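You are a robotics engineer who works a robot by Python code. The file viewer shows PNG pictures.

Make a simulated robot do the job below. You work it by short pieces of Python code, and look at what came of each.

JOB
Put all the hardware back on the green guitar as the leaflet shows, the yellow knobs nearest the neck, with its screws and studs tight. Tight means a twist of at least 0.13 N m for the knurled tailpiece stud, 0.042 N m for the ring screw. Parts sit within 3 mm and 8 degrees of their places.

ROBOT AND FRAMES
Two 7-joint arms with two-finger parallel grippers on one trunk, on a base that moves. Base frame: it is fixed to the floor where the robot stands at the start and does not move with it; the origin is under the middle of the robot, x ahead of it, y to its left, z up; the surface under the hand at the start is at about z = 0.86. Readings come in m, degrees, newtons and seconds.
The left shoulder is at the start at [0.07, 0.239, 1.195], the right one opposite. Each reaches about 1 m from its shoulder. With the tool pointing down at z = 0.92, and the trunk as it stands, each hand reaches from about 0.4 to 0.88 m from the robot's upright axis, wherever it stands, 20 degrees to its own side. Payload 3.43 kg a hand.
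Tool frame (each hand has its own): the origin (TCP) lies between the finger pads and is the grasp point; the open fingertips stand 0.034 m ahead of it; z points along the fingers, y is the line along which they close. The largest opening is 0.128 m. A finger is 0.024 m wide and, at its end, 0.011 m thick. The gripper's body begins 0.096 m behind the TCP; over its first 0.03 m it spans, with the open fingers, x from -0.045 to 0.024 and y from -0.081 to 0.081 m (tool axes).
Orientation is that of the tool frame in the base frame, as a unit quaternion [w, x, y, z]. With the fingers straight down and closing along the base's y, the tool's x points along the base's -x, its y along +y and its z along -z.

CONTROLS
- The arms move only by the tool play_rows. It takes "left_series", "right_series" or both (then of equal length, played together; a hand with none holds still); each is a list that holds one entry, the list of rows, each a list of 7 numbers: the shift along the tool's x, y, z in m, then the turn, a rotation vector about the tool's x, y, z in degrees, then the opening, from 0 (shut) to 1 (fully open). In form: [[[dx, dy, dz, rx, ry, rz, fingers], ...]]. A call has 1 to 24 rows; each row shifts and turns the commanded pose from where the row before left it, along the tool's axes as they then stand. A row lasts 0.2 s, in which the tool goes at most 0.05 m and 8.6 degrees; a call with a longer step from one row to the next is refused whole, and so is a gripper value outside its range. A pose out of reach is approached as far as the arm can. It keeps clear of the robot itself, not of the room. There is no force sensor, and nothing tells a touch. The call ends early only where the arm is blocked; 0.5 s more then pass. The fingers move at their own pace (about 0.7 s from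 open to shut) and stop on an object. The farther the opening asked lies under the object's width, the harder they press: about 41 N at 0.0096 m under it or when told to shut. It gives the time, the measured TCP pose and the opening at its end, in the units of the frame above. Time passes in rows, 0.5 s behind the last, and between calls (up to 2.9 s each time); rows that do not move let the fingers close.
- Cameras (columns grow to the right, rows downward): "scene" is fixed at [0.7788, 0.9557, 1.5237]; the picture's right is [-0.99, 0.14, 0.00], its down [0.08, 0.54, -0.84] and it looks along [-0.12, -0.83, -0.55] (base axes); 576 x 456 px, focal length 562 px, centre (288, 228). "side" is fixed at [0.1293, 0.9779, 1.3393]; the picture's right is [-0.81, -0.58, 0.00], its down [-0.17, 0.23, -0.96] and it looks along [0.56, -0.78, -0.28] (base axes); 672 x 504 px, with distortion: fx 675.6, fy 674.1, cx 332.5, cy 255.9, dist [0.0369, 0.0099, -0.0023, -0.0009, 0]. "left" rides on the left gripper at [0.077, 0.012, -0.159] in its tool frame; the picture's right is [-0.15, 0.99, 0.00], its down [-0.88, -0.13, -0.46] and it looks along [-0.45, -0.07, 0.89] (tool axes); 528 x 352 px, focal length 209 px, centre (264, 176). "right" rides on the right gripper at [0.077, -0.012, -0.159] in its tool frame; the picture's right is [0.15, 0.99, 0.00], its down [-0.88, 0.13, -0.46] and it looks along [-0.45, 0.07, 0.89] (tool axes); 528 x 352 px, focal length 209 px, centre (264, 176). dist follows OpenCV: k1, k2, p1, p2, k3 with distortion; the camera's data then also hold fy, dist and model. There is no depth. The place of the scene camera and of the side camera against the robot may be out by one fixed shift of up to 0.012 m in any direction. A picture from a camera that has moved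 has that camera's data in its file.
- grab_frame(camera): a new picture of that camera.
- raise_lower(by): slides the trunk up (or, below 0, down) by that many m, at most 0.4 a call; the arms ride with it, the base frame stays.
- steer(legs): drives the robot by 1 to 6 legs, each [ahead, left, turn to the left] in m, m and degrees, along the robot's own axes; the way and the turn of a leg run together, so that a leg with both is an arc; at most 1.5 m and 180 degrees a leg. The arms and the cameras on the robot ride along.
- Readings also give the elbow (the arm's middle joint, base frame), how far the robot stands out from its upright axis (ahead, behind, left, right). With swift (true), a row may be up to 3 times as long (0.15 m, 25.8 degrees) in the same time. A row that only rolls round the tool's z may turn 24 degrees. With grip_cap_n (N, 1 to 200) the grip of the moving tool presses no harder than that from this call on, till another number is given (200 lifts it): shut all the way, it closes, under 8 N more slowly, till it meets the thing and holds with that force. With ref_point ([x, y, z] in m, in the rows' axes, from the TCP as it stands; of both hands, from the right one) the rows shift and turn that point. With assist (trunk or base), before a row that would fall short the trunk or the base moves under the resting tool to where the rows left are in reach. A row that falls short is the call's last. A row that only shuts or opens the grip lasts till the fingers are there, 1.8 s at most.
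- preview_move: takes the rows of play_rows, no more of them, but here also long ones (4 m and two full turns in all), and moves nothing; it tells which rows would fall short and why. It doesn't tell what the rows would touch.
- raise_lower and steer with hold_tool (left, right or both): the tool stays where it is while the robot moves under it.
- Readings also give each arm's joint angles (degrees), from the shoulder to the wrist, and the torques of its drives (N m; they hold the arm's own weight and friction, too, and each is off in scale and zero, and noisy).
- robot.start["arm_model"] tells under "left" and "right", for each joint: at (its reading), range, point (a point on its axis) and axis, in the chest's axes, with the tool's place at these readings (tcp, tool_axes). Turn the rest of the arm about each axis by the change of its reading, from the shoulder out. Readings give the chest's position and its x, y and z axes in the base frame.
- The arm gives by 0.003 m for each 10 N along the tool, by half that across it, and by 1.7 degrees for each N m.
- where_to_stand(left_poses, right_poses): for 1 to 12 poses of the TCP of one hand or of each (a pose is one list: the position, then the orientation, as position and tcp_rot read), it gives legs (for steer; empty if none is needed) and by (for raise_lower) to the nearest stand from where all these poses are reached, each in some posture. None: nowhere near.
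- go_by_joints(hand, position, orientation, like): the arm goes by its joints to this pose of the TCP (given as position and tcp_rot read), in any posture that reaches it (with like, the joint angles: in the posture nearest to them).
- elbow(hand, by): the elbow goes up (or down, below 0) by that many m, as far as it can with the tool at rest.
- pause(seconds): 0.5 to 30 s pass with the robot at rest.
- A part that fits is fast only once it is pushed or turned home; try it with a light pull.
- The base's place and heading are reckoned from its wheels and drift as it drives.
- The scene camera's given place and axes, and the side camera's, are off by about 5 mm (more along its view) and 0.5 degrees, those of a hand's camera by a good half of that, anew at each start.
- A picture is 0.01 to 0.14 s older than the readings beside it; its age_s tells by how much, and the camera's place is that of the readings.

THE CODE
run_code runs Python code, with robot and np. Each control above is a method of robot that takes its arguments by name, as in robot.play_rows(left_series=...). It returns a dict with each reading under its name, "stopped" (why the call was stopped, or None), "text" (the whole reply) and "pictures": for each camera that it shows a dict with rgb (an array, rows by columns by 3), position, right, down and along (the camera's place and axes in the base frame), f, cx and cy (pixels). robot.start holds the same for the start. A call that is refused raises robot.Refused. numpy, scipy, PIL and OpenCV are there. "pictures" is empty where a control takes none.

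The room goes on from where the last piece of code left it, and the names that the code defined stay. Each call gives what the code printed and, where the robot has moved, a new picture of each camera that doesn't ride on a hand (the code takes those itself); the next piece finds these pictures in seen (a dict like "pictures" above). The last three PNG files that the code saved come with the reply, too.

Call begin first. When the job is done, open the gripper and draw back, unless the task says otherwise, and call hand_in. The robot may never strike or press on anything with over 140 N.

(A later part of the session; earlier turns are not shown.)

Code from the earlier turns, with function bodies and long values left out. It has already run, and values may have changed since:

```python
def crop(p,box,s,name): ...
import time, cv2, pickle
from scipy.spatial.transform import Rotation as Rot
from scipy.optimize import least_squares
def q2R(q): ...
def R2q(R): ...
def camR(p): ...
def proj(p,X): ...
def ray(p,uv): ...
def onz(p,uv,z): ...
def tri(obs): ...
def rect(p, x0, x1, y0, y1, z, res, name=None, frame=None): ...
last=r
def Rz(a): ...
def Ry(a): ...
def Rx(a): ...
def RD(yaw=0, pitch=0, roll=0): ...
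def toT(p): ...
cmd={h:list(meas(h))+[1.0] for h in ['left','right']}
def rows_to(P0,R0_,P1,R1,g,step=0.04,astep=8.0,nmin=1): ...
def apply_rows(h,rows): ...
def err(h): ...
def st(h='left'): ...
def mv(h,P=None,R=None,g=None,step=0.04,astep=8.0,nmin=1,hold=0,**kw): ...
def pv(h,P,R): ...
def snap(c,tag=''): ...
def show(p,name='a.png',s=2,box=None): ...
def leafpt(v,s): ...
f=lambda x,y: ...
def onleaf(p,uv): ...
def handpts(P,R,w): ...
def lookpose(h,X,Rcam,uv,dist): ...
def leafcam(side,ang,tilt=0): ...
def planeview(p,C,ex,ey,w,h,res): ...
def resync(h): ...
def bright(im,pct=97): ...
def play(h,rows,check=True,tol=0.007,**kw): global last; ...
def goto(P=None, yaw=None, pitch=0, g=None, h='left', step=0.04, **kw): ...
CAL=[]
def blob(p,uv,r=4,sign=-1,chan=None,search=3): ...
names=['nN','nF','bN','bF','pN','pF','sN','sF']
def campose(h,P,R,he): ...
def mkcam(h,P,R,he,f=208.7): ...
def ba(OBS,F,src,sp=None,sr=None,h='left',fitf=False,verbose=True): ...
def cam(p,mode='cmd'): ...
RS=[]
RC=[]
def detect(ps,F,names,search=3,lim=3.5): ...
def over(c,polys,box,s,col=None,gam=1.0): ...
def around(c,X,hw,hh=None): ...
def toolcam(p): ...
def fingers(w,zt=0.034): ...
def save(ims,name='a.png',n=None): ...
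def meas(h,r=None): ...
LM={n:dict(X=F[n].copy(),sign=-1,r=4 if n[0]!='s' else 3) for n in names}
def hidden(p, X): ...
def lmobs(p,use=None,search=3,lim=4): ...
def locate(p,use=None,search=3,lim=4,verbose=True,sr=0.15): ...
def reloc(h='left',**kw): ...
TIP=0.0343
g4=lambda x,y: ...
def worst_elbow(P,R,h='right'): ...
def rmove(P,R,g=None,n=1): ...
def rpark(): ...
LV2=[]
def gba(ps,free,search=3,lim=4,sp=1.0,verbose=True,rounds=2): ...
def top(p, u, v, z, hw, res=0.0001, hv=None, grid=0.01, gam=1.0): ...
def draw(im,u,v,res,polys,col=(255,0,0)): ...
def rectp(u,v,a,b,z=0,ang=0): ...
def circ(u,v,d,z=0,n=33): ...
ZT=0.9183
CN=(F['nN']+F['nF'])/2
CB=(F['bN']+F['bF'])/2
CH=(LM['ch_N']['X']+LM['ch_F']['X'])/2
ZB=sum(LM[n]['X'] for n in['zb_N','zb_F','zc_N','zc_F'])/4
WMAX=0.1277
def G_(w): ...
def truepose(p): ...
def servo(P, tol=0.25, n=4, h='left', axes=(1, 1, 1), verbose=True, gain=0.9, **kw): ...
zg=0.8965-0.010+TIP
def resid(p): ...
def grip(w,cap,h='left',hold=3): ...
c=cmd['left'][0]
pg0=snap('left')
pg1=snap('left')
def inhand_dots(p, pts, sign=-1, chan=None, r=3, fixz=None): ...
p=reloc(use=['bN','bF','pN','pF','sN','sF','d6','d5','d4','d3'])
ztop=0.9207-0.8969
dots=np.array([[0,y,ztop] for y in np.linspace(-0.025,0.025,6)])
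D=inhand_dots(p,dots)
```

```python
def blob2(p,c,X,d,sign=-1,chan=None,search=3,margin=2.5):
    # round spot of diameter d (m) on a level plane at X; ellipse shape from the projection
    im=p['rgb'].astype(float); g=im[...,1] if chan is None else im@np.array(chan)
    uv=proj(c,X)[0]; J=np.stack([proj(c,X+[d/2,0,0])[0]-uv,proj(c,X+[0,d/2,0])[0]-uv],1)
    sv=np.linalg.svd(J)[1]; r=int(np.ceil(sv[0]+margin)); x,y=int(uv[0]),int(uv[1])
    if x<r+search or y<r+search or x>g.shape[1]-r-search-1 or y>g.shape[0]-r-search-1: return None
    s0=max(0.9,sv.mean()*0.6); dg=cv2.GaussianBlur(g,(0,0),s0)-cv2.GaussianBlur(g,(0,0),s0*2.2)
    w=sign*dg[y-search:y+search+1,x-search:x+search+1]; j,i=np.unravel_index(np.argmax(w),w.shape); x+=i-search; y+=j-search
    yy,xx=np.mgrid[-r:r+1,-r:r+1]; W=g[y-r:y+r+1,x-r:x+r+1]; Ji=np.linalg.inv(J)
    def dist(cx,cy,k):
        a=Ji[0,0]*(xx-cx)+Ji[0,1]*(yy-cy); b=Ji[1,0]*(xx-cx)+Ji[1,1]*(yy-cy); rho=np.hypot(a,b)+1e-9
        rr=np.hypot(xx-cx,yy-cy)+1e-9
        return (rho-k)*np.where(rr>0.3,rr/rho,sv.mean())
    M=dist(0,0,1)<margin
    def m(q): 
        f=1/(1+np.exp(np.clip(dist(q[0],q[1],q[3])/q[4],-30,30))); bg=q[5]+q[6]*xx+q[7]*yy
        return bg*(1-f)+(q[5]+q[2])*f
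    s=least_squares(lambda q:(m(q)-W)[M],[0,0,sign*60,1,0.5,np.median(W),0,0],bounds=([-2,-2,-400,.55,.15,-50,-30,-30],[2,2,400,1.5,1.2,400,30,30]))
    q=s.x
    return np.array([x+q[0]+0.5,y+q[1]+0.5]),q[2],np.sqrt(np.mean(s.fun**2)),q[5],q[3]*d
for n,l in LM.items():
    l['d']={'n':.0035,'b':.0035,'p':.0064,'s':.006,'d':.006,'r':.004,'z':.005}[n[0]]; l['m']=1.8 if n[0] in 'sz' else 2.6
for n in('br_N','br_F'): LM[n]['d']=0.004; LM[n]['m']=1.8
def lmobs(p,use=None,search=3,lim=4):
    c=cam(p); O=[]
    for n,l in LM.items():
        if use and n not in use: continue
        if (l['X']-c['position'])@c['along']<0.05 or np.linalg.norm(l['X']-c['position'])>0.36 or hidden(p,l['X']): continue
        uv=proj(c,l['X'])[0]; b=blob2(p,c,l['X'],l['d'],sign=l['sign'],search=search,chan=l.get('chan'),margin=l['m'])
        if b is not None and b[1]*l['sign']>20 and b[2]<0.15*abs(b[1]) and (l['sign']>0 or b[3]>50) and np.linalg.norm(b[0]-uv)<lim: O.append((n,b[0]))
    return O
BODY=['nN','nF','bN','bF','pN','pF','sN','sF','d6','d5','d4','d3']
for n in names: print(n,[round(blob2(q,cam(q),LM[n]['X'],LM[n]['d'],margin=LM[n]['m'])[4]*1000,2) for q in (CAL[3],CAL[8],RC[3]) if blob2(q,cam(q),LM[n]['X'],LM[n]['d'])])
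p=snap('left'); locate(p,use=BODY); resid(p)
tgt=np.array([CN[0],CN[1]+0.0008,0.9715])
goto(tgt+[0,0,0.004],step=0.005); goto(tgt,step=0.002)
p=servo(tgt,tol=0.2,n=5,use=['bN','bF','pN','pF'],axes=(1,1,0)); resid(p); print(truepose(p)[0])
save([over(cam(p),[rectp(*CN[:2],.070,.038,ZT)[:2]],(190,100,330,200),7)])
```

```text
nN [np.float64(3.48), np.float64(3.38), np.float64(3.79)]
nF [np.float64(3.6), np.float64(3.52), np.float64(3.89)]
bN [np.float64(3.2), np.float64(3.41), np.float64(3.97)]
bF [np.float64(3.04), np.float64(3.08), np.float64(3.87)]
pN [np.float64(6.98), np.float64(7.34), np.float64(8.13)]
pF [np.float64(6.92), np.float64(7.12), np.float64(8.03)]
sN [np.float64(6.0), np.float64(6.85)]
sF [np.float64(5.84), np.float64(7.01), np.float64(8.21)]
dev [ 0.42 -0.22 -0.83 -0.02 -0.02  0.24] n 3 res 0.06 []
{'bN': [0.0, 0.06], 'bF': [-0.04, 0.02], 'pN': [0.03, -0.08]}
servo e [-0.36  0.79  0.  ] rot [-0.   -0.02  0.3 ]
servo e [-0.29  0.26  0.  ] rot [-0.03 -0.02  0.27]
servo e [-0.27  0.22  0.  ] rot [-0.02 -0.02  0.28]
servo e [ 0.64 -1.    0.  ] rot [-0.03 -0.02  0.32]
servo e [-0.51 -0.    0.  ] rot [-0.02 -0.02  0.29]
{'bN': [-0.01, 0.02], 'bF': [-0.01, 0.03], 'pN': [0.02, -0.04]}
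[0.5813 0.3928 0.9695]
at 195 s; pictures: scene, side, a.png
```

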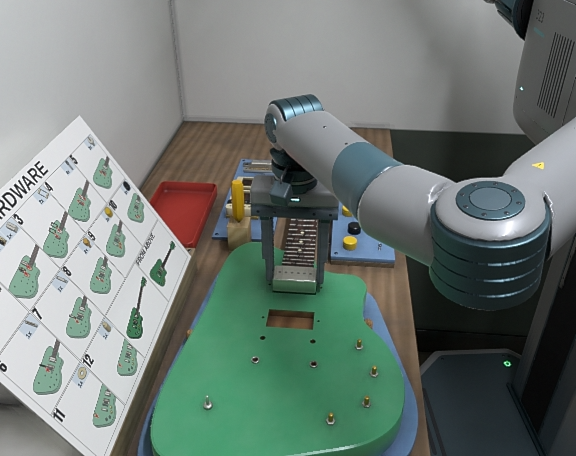

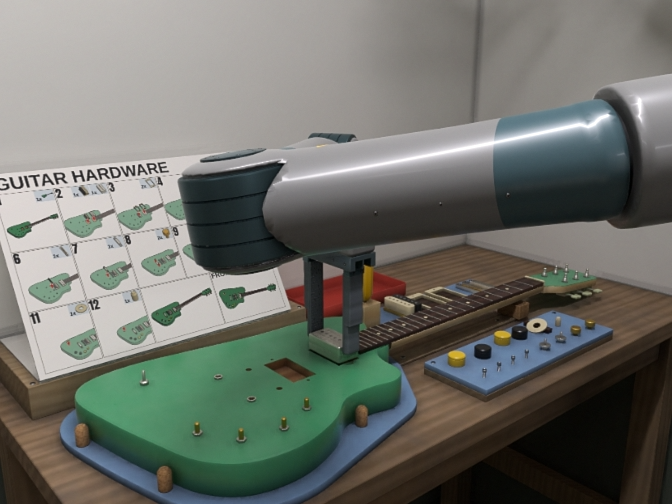

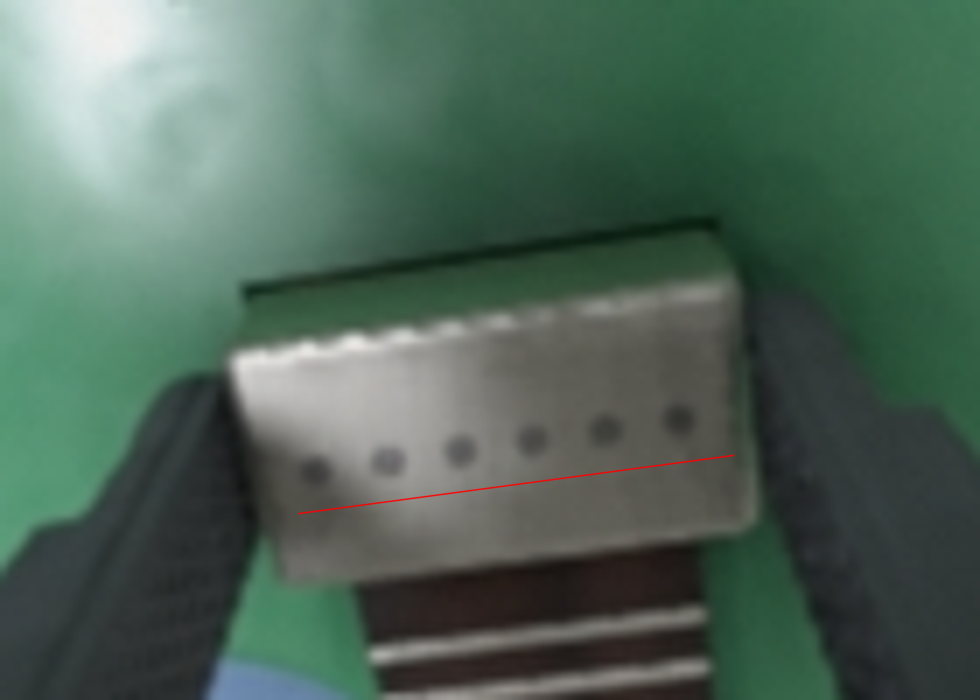

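```python
U=['bN','bF','pN','pF']
def stepz(dz,dxy=(0,0),use=None,h='left',hold=1,step=0.003):
    mv(h,cmd[h][0]+np.array([dxy[0],dxy[1],dz])*1e-3,hold=hold,step=step); p=snap(h); locate(p,use=use,verbose=False)
    print('cmd',cmd[h][0],'true',truepose(p)[0],'dev',p.get('dev',np.zeros(6)).round(2),'w',last[h+'_gripper_width']); return p
p=stepz(-2,(-0.3,0),U); print(inhand_dots(p,dots).mean(0)*1000)
p=stepz(-2,(0,0),U); print(inhand_dots(p,dots).mean(0)*1000)
save([over(cam(p),[],(190,100,330,200),7)])
```

```text
cmd [0.5802 0.393  0.9695] true [0.5806 0.3928 0.9681] dev [ 0.33 -0.22 -1.45 -0.02 -0.03  0.29] w 0.0695
[-0.8042 -0.2466 23.8   ]
cmd [0.5802 0.393  0.9675] true [0.5805 0.3928 0.9659] dev [ 0.22 -0.18 -1.64 -0.01 -0.02  0.3 ] w 0.0695
[-0.8378 -0.2181 23.8   ]
at 196 s; pictures: scene, side, a.png
```

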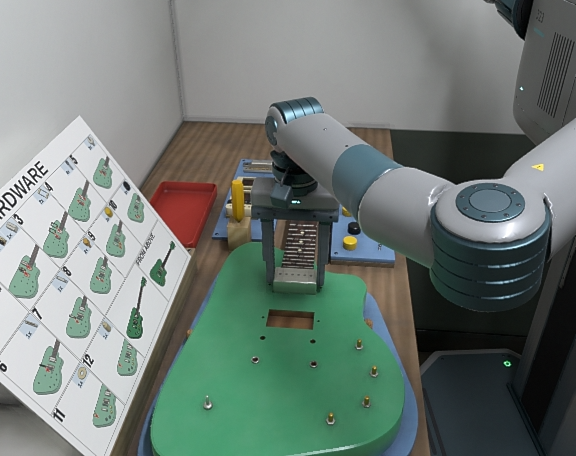

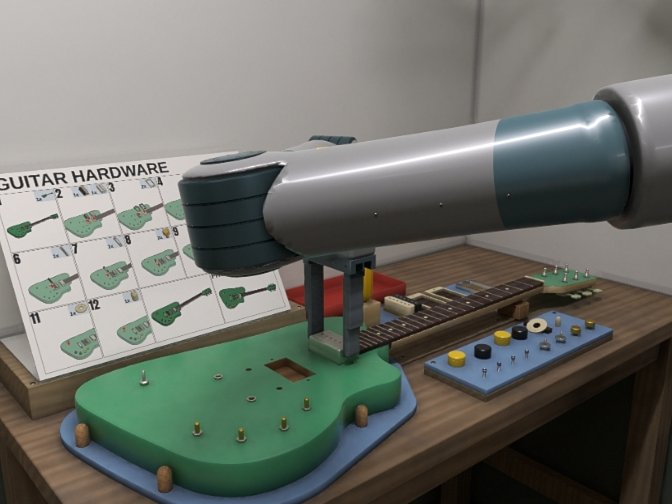

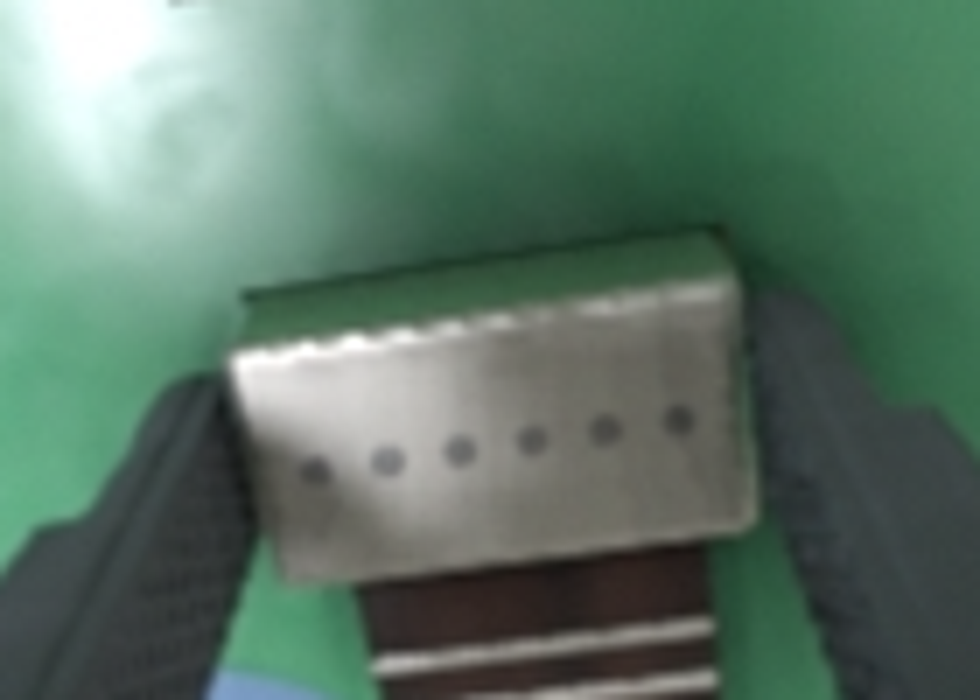

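```python
d0=-1.5
for dz in [-3,-3,-1.5,-1.5,-1,-1,-1,-1,-1]:
    p=stepz(dz,(0,0),U); print('   ',inhand_dots(p,dots).mean(0)*1000)
    if p['dev'][2]>d0+1.5 or truepose(p)[0][2]<0.9545: break
```

```text
cmd [0.5802 0.393  0.9645] true [0.5805 0.3922 0.9626] dev [ 0.23 -0.77 -1.87 -0.03 -0.03  0.27] w 0.0695
    [-0.7845 -0.1756 23.8   ]
cmd [0.5802 0.393  0.9615] true [0.5806 0.3925 0.9601] dev [ 0.35 -0.53 -1.45  0.   -0.02  0.29] w 0.0695
    [-0.8277 -0.2401 23.8   ]
cmd [0.5802 0.393  0.96  ] true [0.5806 0.3929 0.9585] dev [ 0.37 -0.08 -1.45 -0.04 -0.03  0.28] w 0.0695
    [-0.8215 -0.2621 23.8   ]
cmd [0.5802 0.393  0.9585] true [0.5808 0.3924 0.957 ] dev [ 0.53 -0.63 -1.46 -0.02 -0.02  0.29] w 0.0695
    [-0.8104 -0.2255 23.8   ]
cmd [0.5802 0.393  0.9575] true [0.5809 0.3927 0.9553] dev [ 0.64 -0.3  -2.16  0.01 -0.02  0.31] w 0.0695
    [-0.8332 -0.231  23.8   ]
cmd [0.5802 0.393  0.9565] true [0.5809 0.3927 0.9552] dev [ 0.66 -0.31 -1.33  0.01 -0.02  0.31] w 0.0695
    [-0.8202 -0.2474 23.8   ]
cmd [0.5802 0.393  0.9555] true [0.5809 0.3929 0.9543] dev [ 0.69 -0.08 -1.18 -0.01 -0.02  0.3 ] w 0.0695
    [-0.8077 -0.2695 23.8   ]
at 200 s; pictures: scene, side
```

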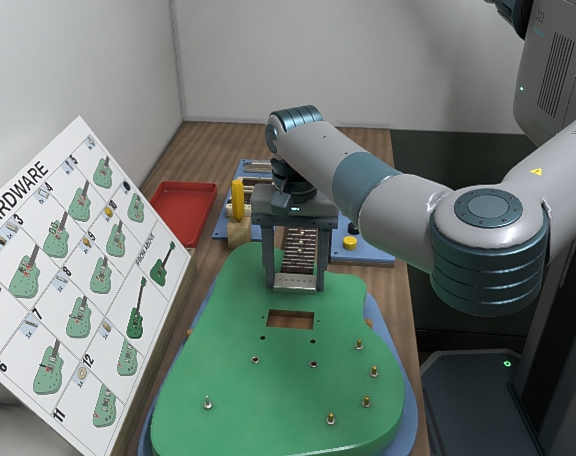

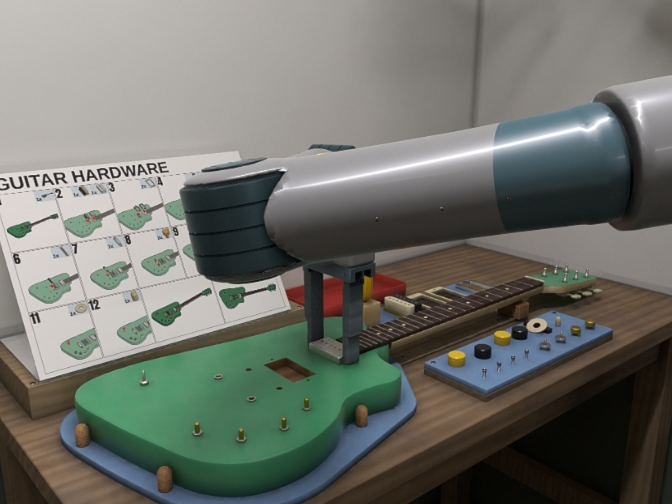

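```python
ims=[]
for q in (RS[0],RS[4],RS[2]):
    c=cam(q); 
    if q is RS[0]: ims.append(over(c,[rectp(*CN[:2],.0712,.0392,ZT-d) for d in(0,.012,.016,.020)],around(c,CN,35,28),12,gam=0.6))
c=cam(CAL[1]); ims.append(over(c,[rectp(*CN[:2],.0712,.0392,ZT-d) for d in(0,.012,.016,.020)],around(c,CN,35,35),12,gam=0.6))
save(ims)
print(tri([(cam(RS[3]),g4(84,75)),(cam(RS[2]),(400/3,256/3))]),tri([(cam(RS[3]),g4(1319,277)),(cam(RS[4]),g4(844,182)),(cam(RS[5]),g4(738,88))]))
```

```text
(array([ 0.6454, -0.1571,  0.8681]), [[-0.2, -0.1], [0.2, 0.0]]) (array([0.6444, 0.1942, 0.8684]), [[-0.2, 0.4], [0.3, 0.1], [-0.5, 0.0]])
at 200 s; pictures: a.png
```

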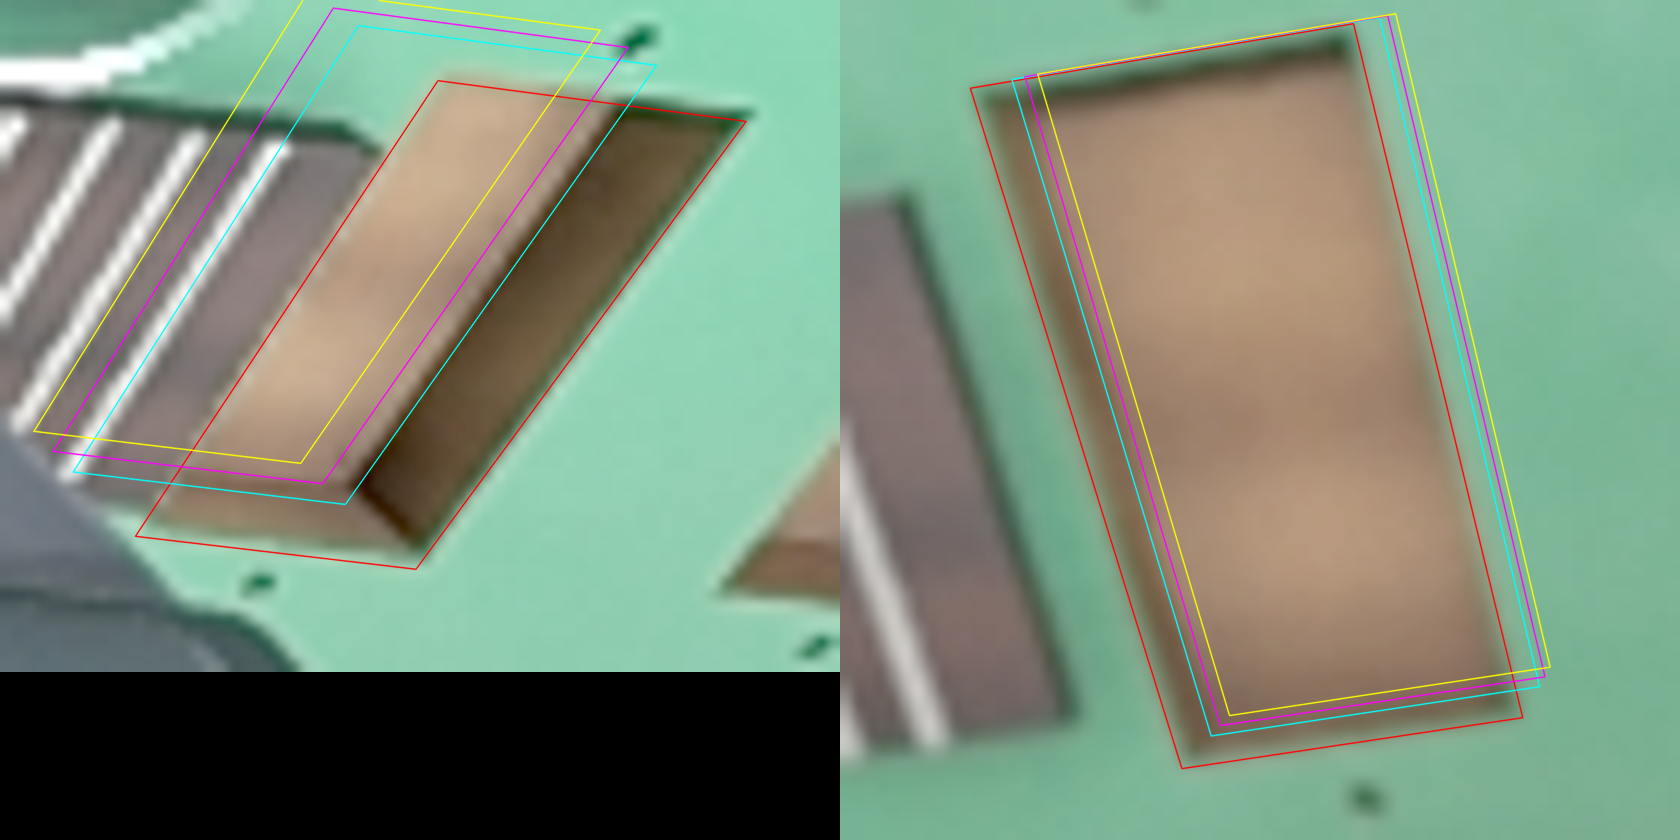

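```python
for i in range(2):
    p=stepz(-0.7,(0,0),U); print('   ',inhand_dots(p,dots).mean(0)*1000)
grip(0.080,15); p=snap('left'); locate(p,use=U); print(inhand_dots(p,dots).mean(0)*1000)
mv('left',cmd['left'][0]+[0,0,0.03],step=0.01)
V=[]
for yaw,P in [(270,[0.58,0.42,0.99]),(180,[0.58,0.44,0.99]),(90,[0.58,0.47,0.99])]:
    goto(P,yaw,g=1.0); mv('left',hold=1); V.append(snap('left')); locate(V[-1],use=BODY)
def tri_feat(ps,X,d,sign=-1,chan=None,margin=2.2,search=3,it=2):
    X=np.array(X,float)
    for k in range(it):
        O=[]
        for p in ps:
            c=cam(p)
            if hidden(p,X): continue
            b=blob2(p,c,X,d,sign,chan,search,margin)
            if b is not None and b[1]*sign>10: O.append((c,b[0]))
        if len(O)<2: return None,len(O)
        X,e=tri(O)
    return X,(len(O),np.abs(e).max())
for du in(-0.025,0.025): print(tri_feat(V,[CN[0]+du,CN[1],0.930],0.0045))
save([over(cam(q),[],around(cam(q),CN,55,45),5) for q in V])
```

```text
cmd [0.5802 0.393  0.9548] true [0.5809 0.393  0.9542] dev [ 0.69 -0.03 -0.59 -0.01 -0.03  0.3 ] w 0.0695
    [-0.8148 -0.2405 23.8   ]
cmd [0.5802 0.393  0.9541] true [0.581  0.3928 0.9542] dev [ 0.78 -0.21  0.12  0.01 -0.01  0.33] w 0.0695
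    [-0.833  -0.2334 23.8   ]
width 0.0795
dev [ 0.87 -0.3  -1.21 -0.01 -0.02  0.32] n 3 res 0.03 []
[-1.3631 -0.3848 23.8   ]
dev [ 0.77 -0.43 -2.51  0.06 -0.04  0.3 ] n 6 res 0.09 []
dev [ 0.03 -0.49 -2.45 -0.01 -0.07  0.18] n 10 res 0.08 ['nN']
dev [-0.37 -0.23 -2.52 -0.19 -0.02  0.14] n 8 res 0.09 []
(array([0.5562, 0.3919, 0.9304]), (3, np.float64(0.4)))
(array([0.606 , 0.3921, 0.9298]), (3, np.float64(0.2)))
at 211 s; pictures: scene, side, a.png
```

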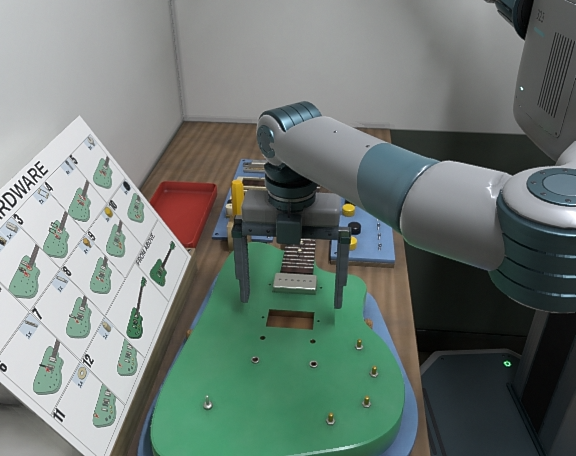

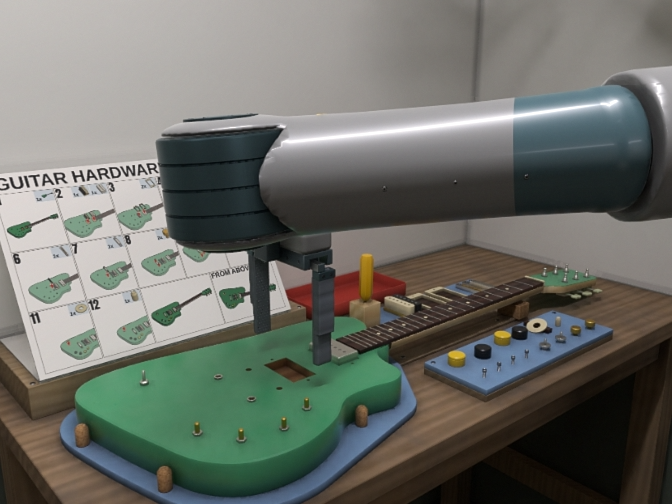

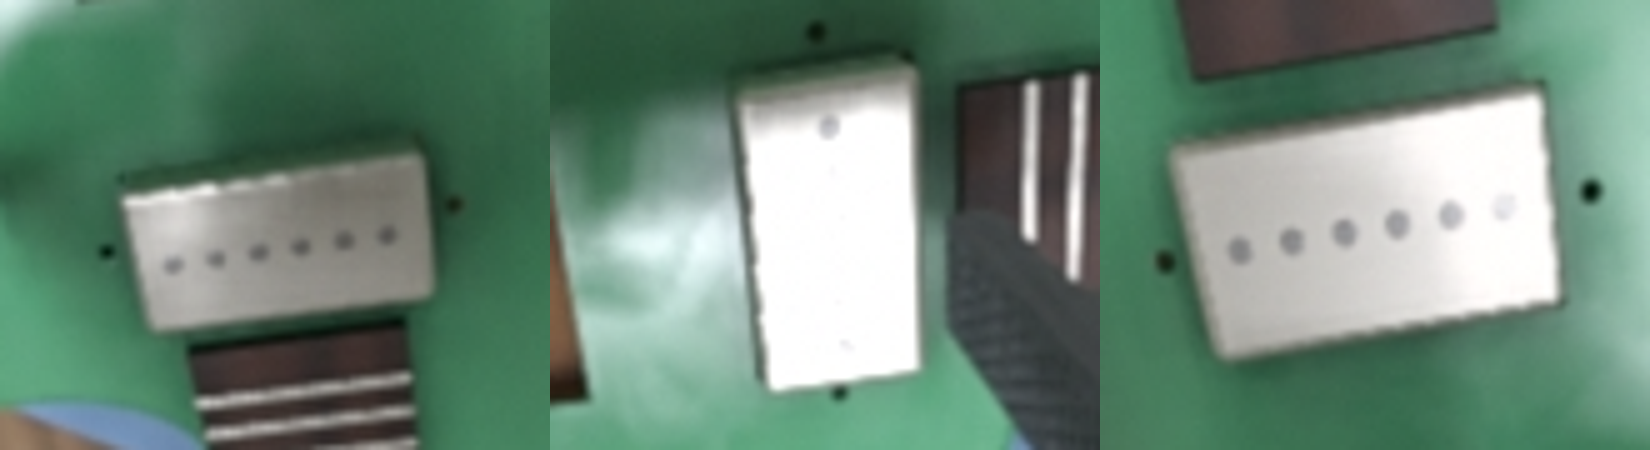

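```python
p=reloc(use=BODY)
goto([0.60,0.40,1.09],90,g=G_(0.084)); goto([ZB[0],ZB[1]-0.01,1.09]); goto([ZB[0],ZB[1],0.96]); p=reloc()
goto([ZB[0],ZB[1],0.936],step=0.008); p=servo([ZB[0],ZB[1],0.936],n=3,tol=0.4); resid(p)
zg=0.8965-0.0085+TIP
mv('left',cmd['left'][0]+[0,0,zg-truepose(p)[0][2]],step=0.005,hold=1); pg0=snap('left'); locate(pg0); Pg=truepose(pg0)[0]; print(Pg)
grip(0,15); pg1=snap('left'); locate(pg1)
mv('left',cmd['left'][0]+[0,0,0.02],step=0.005); 
mv('left',cmd['left'][0]+[0,-0.01,0.03],step=0.015)
mv('left',[ZB[0],ZB[1]-0.02,1.09],step=0.03); p=snap('left')
for n in ['zb_N','zb_F','zc_N','zc_F']: LM.pop(n)
ztop=Pg[2]-0.8965
zd1=np.array([[0.0095,y,ztop] for y in np.linspace(-0.025,0.025,6)]); zd2=zd1*[-1,1,1]
def zeb(p):
    a=inhand_dots(p,zd1,sign=1); b=inhand_dots(p,zd2,sign=-1,chan=[1,0,0]); D=(a+b)/2
    return D.mean(0)*1000, np.degrees(np.polyfit(D[:,1],D[:,0],1)[0]), np.polyfit(np.arange(6),D[:,1],1)[0]*1000,(a-b).mean(0)*1000
print(zeb(p))
save([over(cam(pg1),[],(180,90,350,200),4),over(cam(p),[],(180,90,350,200),4)])
```

```text
dev [-0.38 -0.21 -2.51 -0.2  -0.02  0.14] n 8 res 0.08 []
dev [ 0.11 -1.38  0.83 -0.12 -0.18  0.11] n 9 res 0.08 ['zb_N']
servo e [-0.38 -0.38 -0.15] rot [-0.2  -0.08  0.15]
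{'d1': [-0.04, 0.01], 'd2': [0.04, -0.03], 'd3': [0.02, 0.0], 'rA_F': [-0.01, 0.01], 'rB_N': [0.05, 0.04], 'rB_F': [0.03, -0.14], 'zb_N': [-0.34, 0.34], 'zb_F': [0.12, -0.0], 'zc_F': [-0.09, -0.03]}
dev [ 0.49  0.54  0.87 -0.14 -0.11  0.12] n 9 res 0.04 ['zb_N', 'zc_F']
[0.7186 0.1064 0.923 ]
width 0.0695
dev [ 0.84  0.95  0.27 -0.33  0.18  0.09] n 9 res 0.12 ['zb_N', 'zb_F', 'zc_F']
(array([ 0.723 , -0.3388, 26.5158]), np.float64(1.4643845866679976), np.float64(10.047477263948167), array([18.327 ,  0.3927, -0.    ]))
at 226 s; pictures: scene, side, a.png
```

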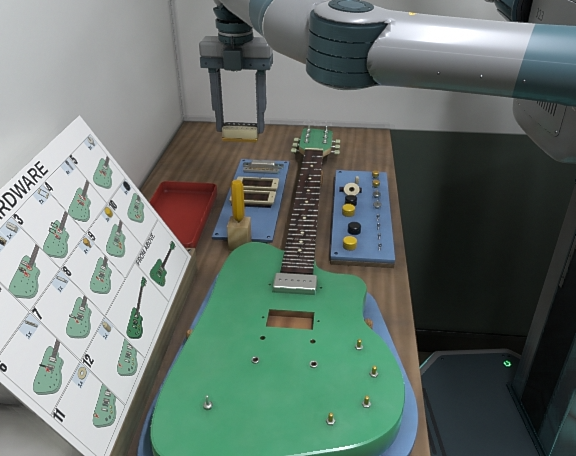

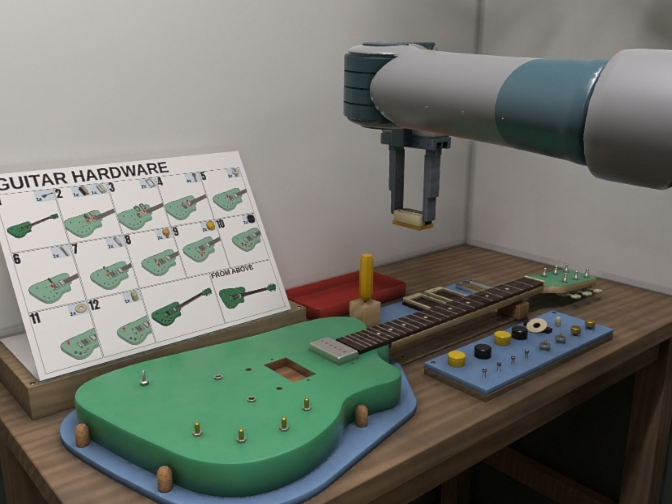

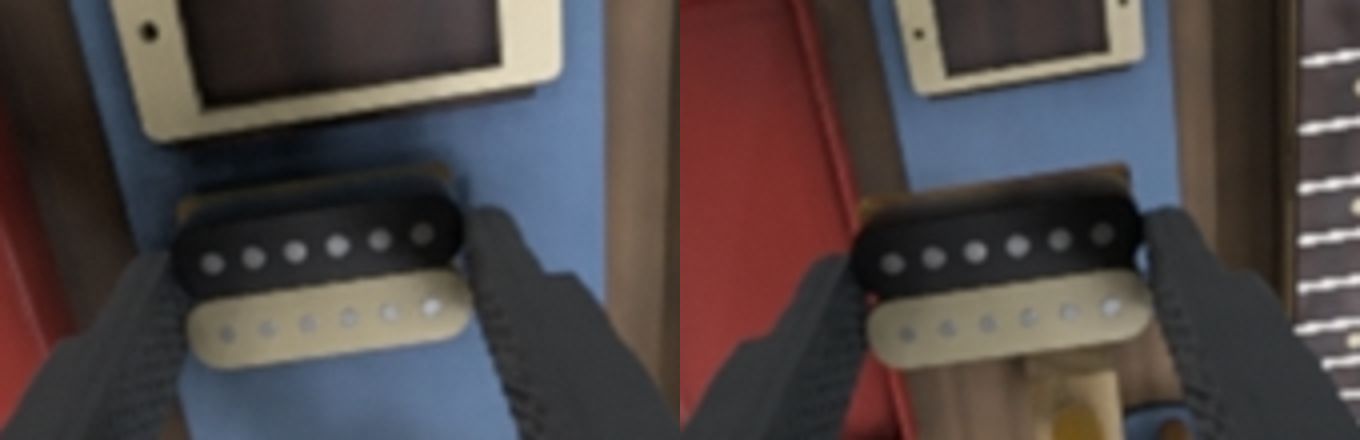

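```python
goto([0.60,0.30,1.09],180); goto([CB[0],CB[1],1.03],270); goto([CB[0],CB[1],0.985],step=0.015); p=reloc(use=['pN','pF','sN','sF','bN','bF']); resid(p)
a=inhand_dots(p,zd1,sign=1); print(a*1000, a.mean(0)*1000,np.degrees(np.polyfit(a[:,1],a[:,0],1)[0]), np.polyfit(np.arange(6),a[:,1],1)[0]*1000)
b=inhand_dots(p,zd2,sign=-1,chan=[1,0,0]); print(b*1000)
t=toolcam(p)
save([over(t,[rectp(0.0005,0,.038,.070,ztop+0.028),rectp(0.0005,0,.038,.070,ztop)],(200,110,330,200),8,gam=0.7)])
```

```text
dev [ 2.52  0.76 -0.29  0.02 -0.03  0.24] n 4 res 0.04 []
{'nN': [-0.23, 0.21], 'nF': [-0.15, 0.27], 'pN': [-0.04, 0.04], 'pF': [-0.03, -0.01], 'sN': [0.03, -0.05], 'sF': [0.01, 0.02]}
[[ 10.0104 -25.4332  26.5158]
 [ 10.2055 -15.5277  26.5158]
 [  9.9496  -5.3757  26.5158]
 [  9.9489   4.7111  26.5158]
 [  9.9436  14.7002  26.5158]
 [  9.9524  24.8215  26.5158]] [10.0017 -0.3506 26.5158] -0.17571457712711944 10.0583922896349
[[ -9.0507 -25.4517  26.5158]
 [ -9.0833 -15.3039  26.5158]
 [ -9.1497  -5.4405  26.5158]
 [ -9.1693   4.6779  26.5158]
 [ -9.1676  14.7406  26.5158]
 [ -9.1948  24.8562  26.5158]]
at 234 s; pictures: scene, side, a.png
```

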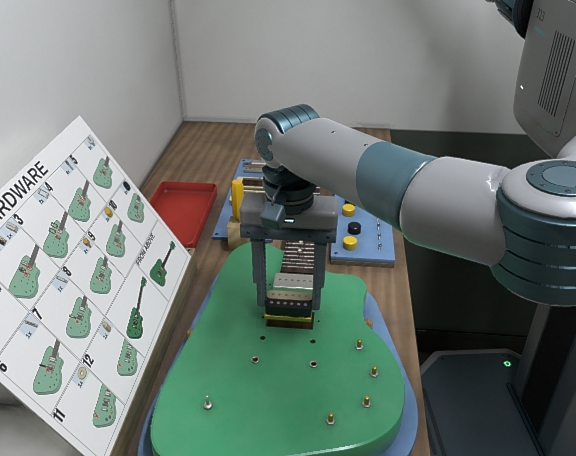

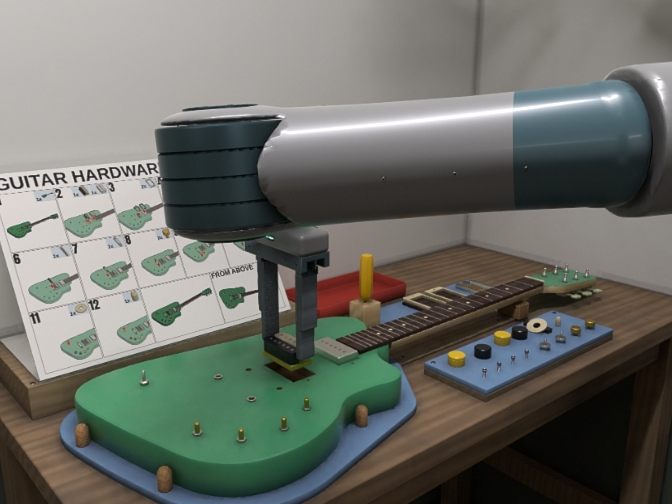

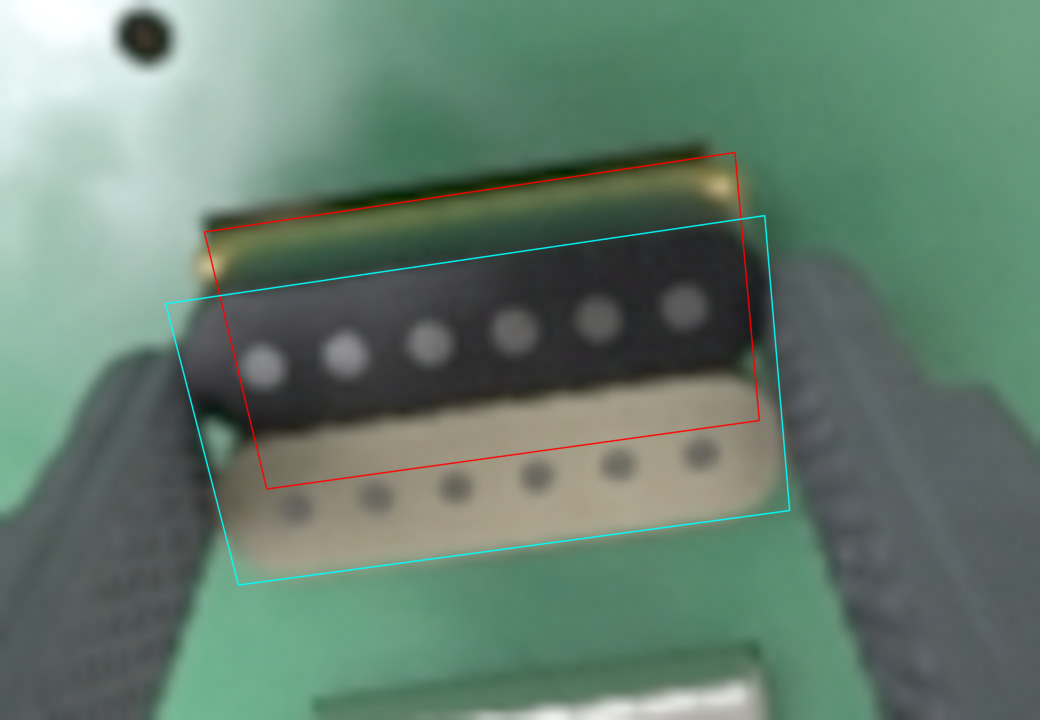

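```python
U=['pN','pF','sN','sF']
def lower(z_stop,steps,use,fn=None,rise=1.3,d0=None,xy=None):
    ds=[]
    for dz in steps:
        dxy=(0,0)
        if xy is not None and ds: dxy=np.clip((np.array(xy)-truepose(p)[0][:2])*1000*0.5,-.4,.4)
        p=stepz(dz,dxy,use)
        if fn: print('    ',fn(p))
        base=d0 if d0 is not None else (np.median(ds[:4]) if ds else p['dev'][2])
        ds.append(p['dev'][2])
        if p['dev'][2]>base+rise or truepose(p)[0][2]<z_stop: break
    return p
tgt=np.array([CB[0]+0.0003,CB[1]-0.0005,0.976])
goto(tgt+[0,0,0.003],step=0.004); goto(tgt,step=0.002)
p=servo(tgt,tol=0.3,n=6,use=U,axes=(1,1,0),gain=0.7); print(truepose(p)[0])
fn=lambda p:inhand_dots(p,zd1,sign=1).mean(0)*1000
p=lower(0.955,[-2,-2,-2,-3,-3,-3,-2,-1,-1,-1,-1,-1],U,fn)
save([over(cam(p),[],(190,100,330,200),6)])
```

```text
servo e [ 0.58 -0.33  0.  ] rot [-0.   -0.03  0.22]
servo e [ 0.48 -0.22  0.  ] rot [ 0.01 -0.01  0.22]
servo e [ 0.34  0.08 -0.  ] rot [ 0.04 -0.01  0.22]
servo e [0.27 0.33 0.  ] rot [ 0.01 -0.    0.2 ]
servo e [0.14 0.73 0.  ] rot [-0.01 -0.03  0.21]
servo e [0.03 0.18 0.  ] rot [-0.   -0.02  0.24]
[0.5811 0.4711 0.9757]
cmd [0.5824 0.4717 0.974 ] true [0.581  0.4717 0.9741] dev [-1.43  0.02  0.08  0.02 -0.    0.21] w 0.0695
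     [10.0202 -0.3484 26.5158]
cmd [0.5824 0.4717 0.972 ] true [0.581  0.4715 0.9724] dev [-1.42 -0.17  0.43  0.02 -0.02  0.25] w 0.0695
     [10.0162 -0.3383 26.5158]
cmd [0.5824 0.4717 0.97  ] true [0.5812 0.4718 0.9702] dev [-1.28  0.07  0.17  0.02 -0.03  0.27] w 0.0695
     [10.0232 -0.3412 26.5158]
cmd [0.5824 0.4717 0.967 ] true [0.5812 0.4714 0.9683] dev [-1.26 -0.28  1.26  0.01 -0.03  0.24] w 0.0695
     [10.0163 -0.324  26.5158]
cmd [0.5824 0.4717 0.964 ] true [0.5814 0.4711 0.9645] dev [-1.09 -0.6   0.53  0.02 -0.01  0.14] w 0.0695
     [10.0109 -0.3497 26.5158]
cmd [0.5824 0.4717 0.961 ] true [0.5815 0.4711 0.9612] dev [-0.93 -0.59  0.22  0.01 -0.02  0.13] w 0.0695
     [10.0006 -0.3446 26.5158]
cmd [0.5824 0.4717 0.959 ] true [0.5815 0.4711 0.9598] dev [-0.93 -0.59  0.84  0.03 -0.01  0.11] w 0.0695
     [10.0088 -0.318  26.5158]
cmd [0.5824 0.4717 0.958 ] true [0.5815 0.4711 0.9584] dev [-0.92 -0.58  0.37  0.03 -0.02  0.12] w 0.0695
     [ 9.9934 -0.3117 26.5158]
cmd [0.5824 0.4717 0.957 ] true [0.5816 0.4711 0.9571] dev [-0.86 -0.57  0.14 -0.01 -0.05  0.18] w 0.0695
     [10.0114 -0.336  26.5158]
cmd [0.5824 0.4717 0.956 ] true [0.5815 0.4711 0.9558] dev [-0.9  -0.56 -0.22  0.01 -0.03  0.15] w 0.0695
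     [ 9.996  -0.328  26.5158]
cmd [0.5824 0.4717 0.955 ] true [0.5815 0.4711 0.9557] dev [-0.91 -0.58  0.72  0.03 -0.03  0.16] w 0.0695
     [10.0085 -0.3171 26.5158]
cmd [0.5824 0.4717 0.954 ] true [0.5815 0.4711 0.9556] dev [-0.91 -0.56  1.63  0.02 -0.03  0.15] w 0.0695
     [10.0059 -0.3107 26.5158]
at 244 s; pictures: scene, side, a.png
```

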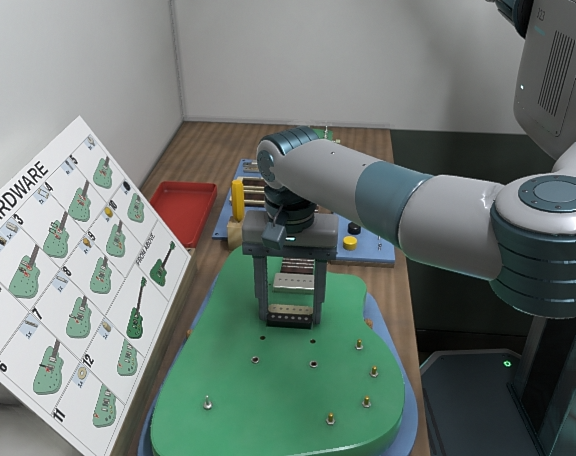

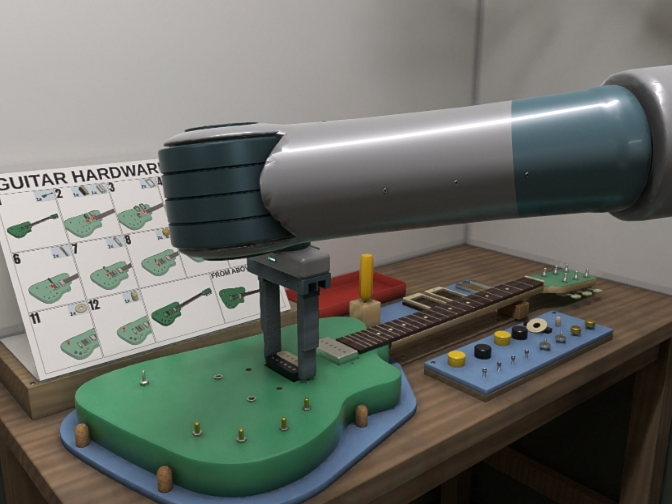

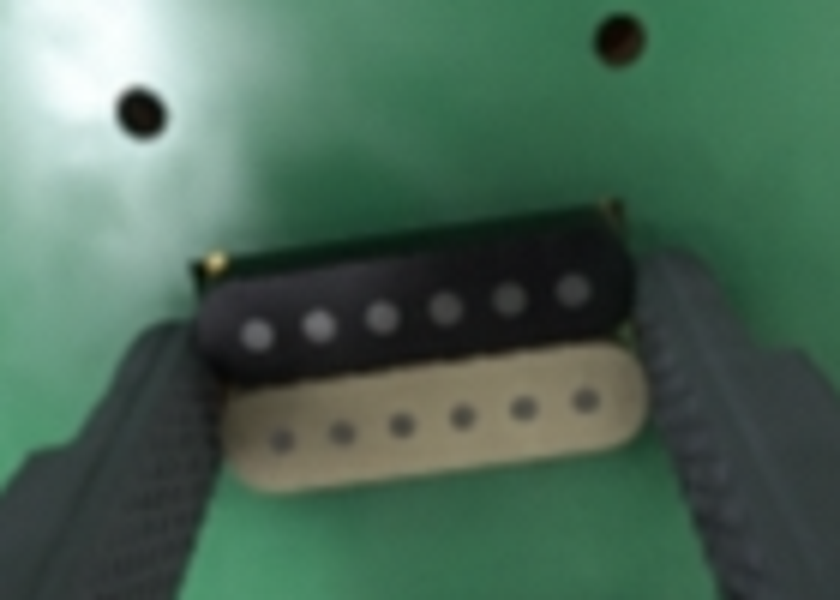

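```python
mv('left',cmd['left'][0]+[0,0,0.001]); grip(0.080,15)
mv('left',cmd['left'][0]+[0,0,0.03],step=0.01)
RA=(LM['rA_N']['X']+LM['rA_F']['X'])/2; RB=(LM['rB_N']['X']+LM['rB_F']['X'])/2; print(RA,RB)
ims=[]
for q in (RS[3],RS[4]):
    ims.append(draw(top(q,RB[0],RB[1],RB[2],0.056,0.00014,0.032),RB[0],RB[1],0.00014,[rectp(*RB[:2],.098,.048),rectp(*RB[:2],.071,.039)]))
c=cam(RS[0]); 
c=cam(RS[2]); ims.append(over(c,[rectp(*RB[:2],.098,.048,RB[2]-d) for d in(0,.004)],around(c,LM['rB_N']['X'],32,18),12,gam=0.6))
c=cam(LV2[4]); ims.append(over(c,[rectp(*RA[:2],.098,.048,RA[2]-d) for d in(0,.004)],around(c,RA,40,26),10,gam=0.6))
save(ims,'a.png',2)
```

```text
width 0.0798
[ 0.7066 -0.0171  0.8828] [0.7065 0.045  0.8824]
at 247 s; pictures: scene, side, a.png
```

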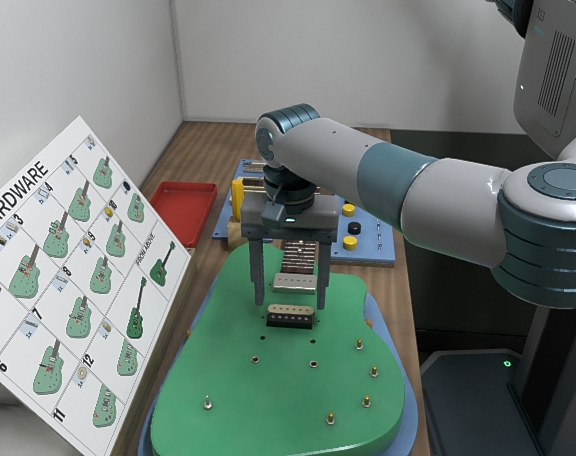

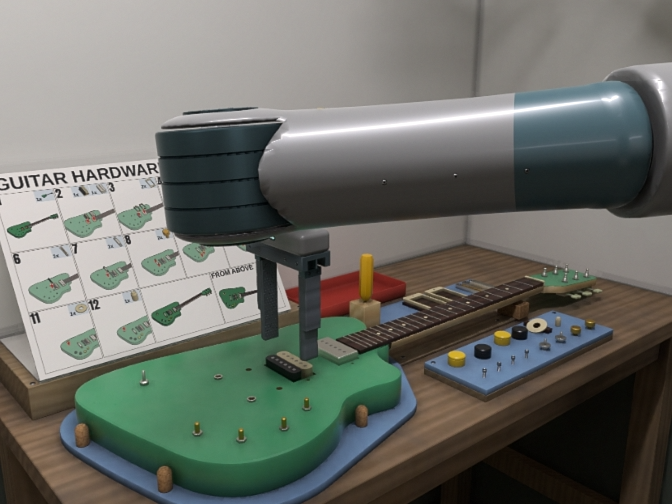

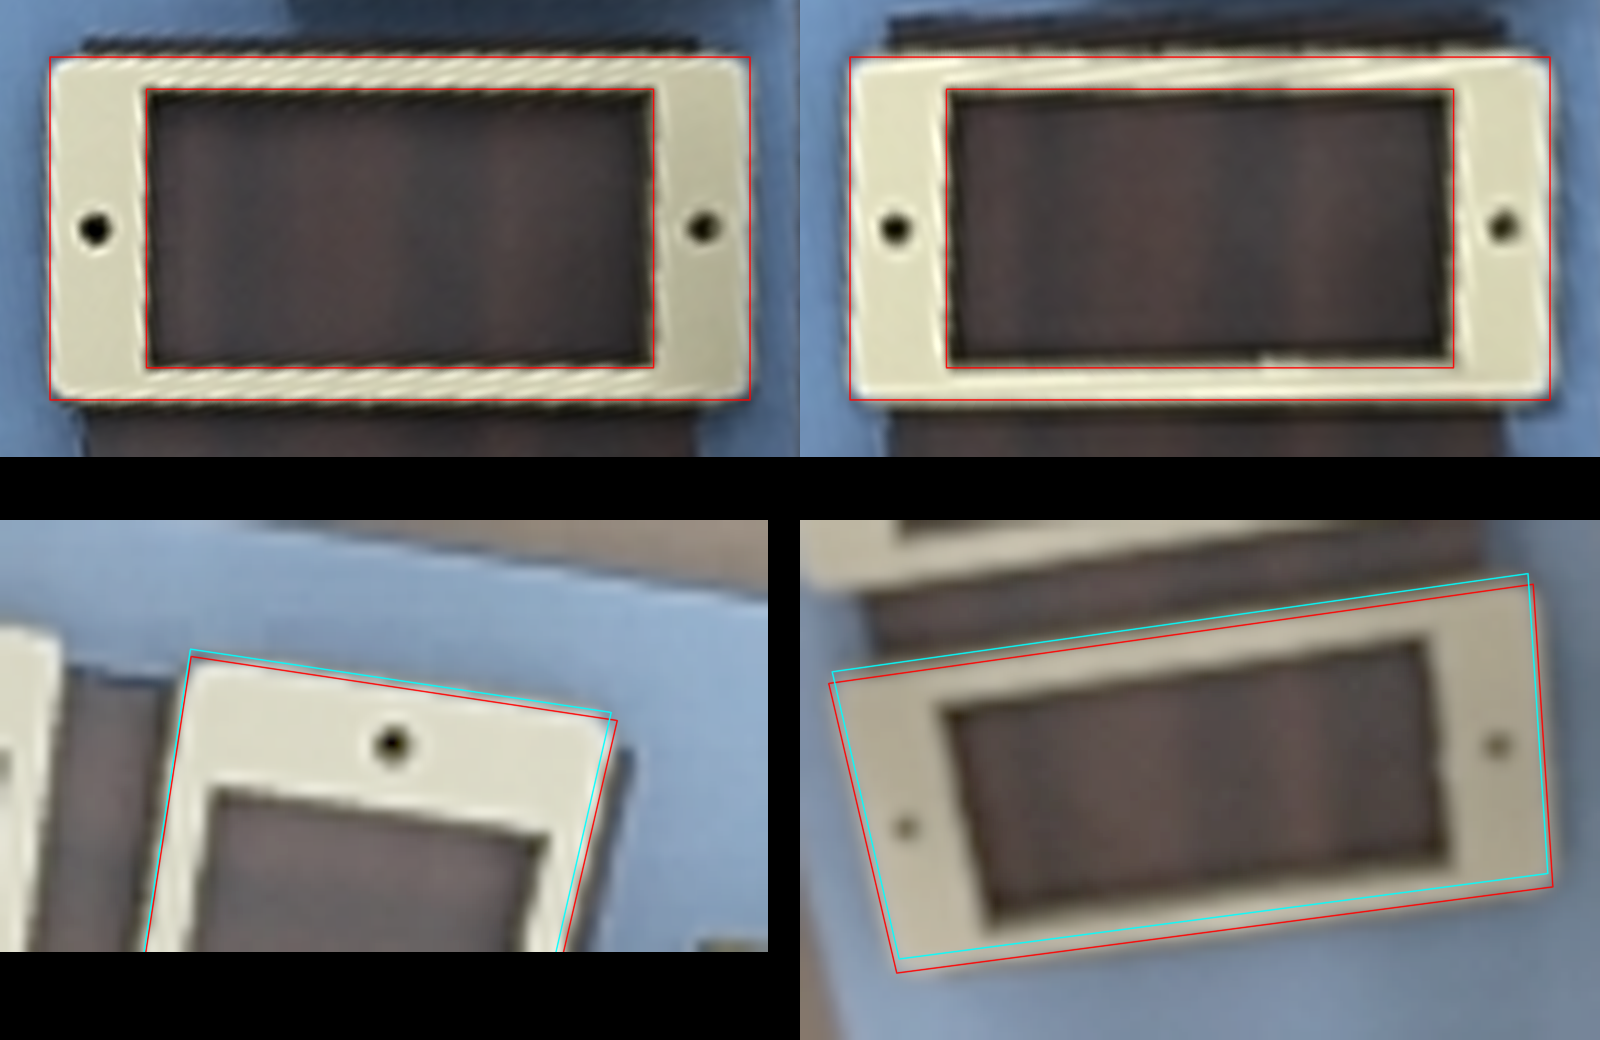

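```python
def pick_ring(R_,key):
    goto([0.60,0.40,1.09],270,g=G_(0.112)); goto([R_[0],R_[1]+0.0,1.09]); goto([R_[0],R_[1],0.95]); p=reloc()
    goto([R_[0],R_[1],0.925],step=0.008); p=servo([R_[0],R_[1],0.925],n=3,tol=0.4); resid(p)
    zg=R_[2]-0.0045+TIP
    mv('left',cmd['left'][0]+[0,0,zg-truepose(p)[0][2]],step=0.004,hold=1); 
    pg0=servo([R_[0],R_[1],zg],n=3,tol=0.4,gain=0.7); Pg=truepose(pg0)[0]; print(Pg)
    grip(0,12); pg1=snap('left'); locate(pg1)
    mv('left',cmd['left'][0]+[0,0,0.02],step=0.005); 
    mv('left',[R_[0],R_[1],1.09],step=0.03); p=snap('left')
    for n in [key+'_N',key+'_F']: LM.pop(n)
    save([over(cam(pg1),[],(170,90,360,200),4),over(cam(p),[],(170,90,360,200),4)])
    return Pg[2]-R_[2],p
zr,p=pick_ring(RB,'rB')
def ringpos(p):
    t=toolcam(p); o=[]
    for y in(-0.0425,0.0425):
        b=blob2(p,t,np.array([0,y,zr]),0.004,search=3,margin=2.0); o.append(onz(t,b[0],zr))
    o=np.array(o); d=o[1]-o[0]
    return o.mean(0)*1000,np.degrees(np.arctan2(d[0],d[1])).round(2),np.linalg.norm(d)*1000
print(ringpos(p))
```

```text
dev [-1.09  0.39  1.13 -0.01 -0.01  0.36] n 7 res 0.06 []
servo e [0.3  0.82 0.33] rot [0.01 0.03 0.32]
servo e [ 0.22 -0.19  0.55] rot [ 0.   -0.03  0.34]
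servo e [ 0.02 -0.3  -0.06] rot [-0.04  0.01  0.37]
{'d1': [0.05, 0.01], 'd2': [0.03, -0.02], 'd3': [-0.03, -0.03], 'rA_N': [-0.01, -0.01], 'rA_F': [0.01, -0.05], 'rB_N': [-0.1, 0.06], 'rB_F': [0.02, 0.07]}
servo e [-0.6  -0.75 -0.78] rot [-0.   -0.01  0.35]
servo e [ 0.05 -0.57 -0.34] rot [0.03 0.03 0.31]
servo e [ 0.15 -0.63 -0.28] rot [-0.01  0.02  0.34]
[0.7063 0.0457 0.9125]
width 0.0977
dev [-0.14  0.55 -0.4   0.11  0.15  0.43] n 7 res 0.06 ['rB_N', 'rB_F']
(array([-1.1925, -0.5008, 30.0801]), np.float64(-0.67), np.float64(85.7363833119465))
at 263 s; pictures: scene, side, a.png
```

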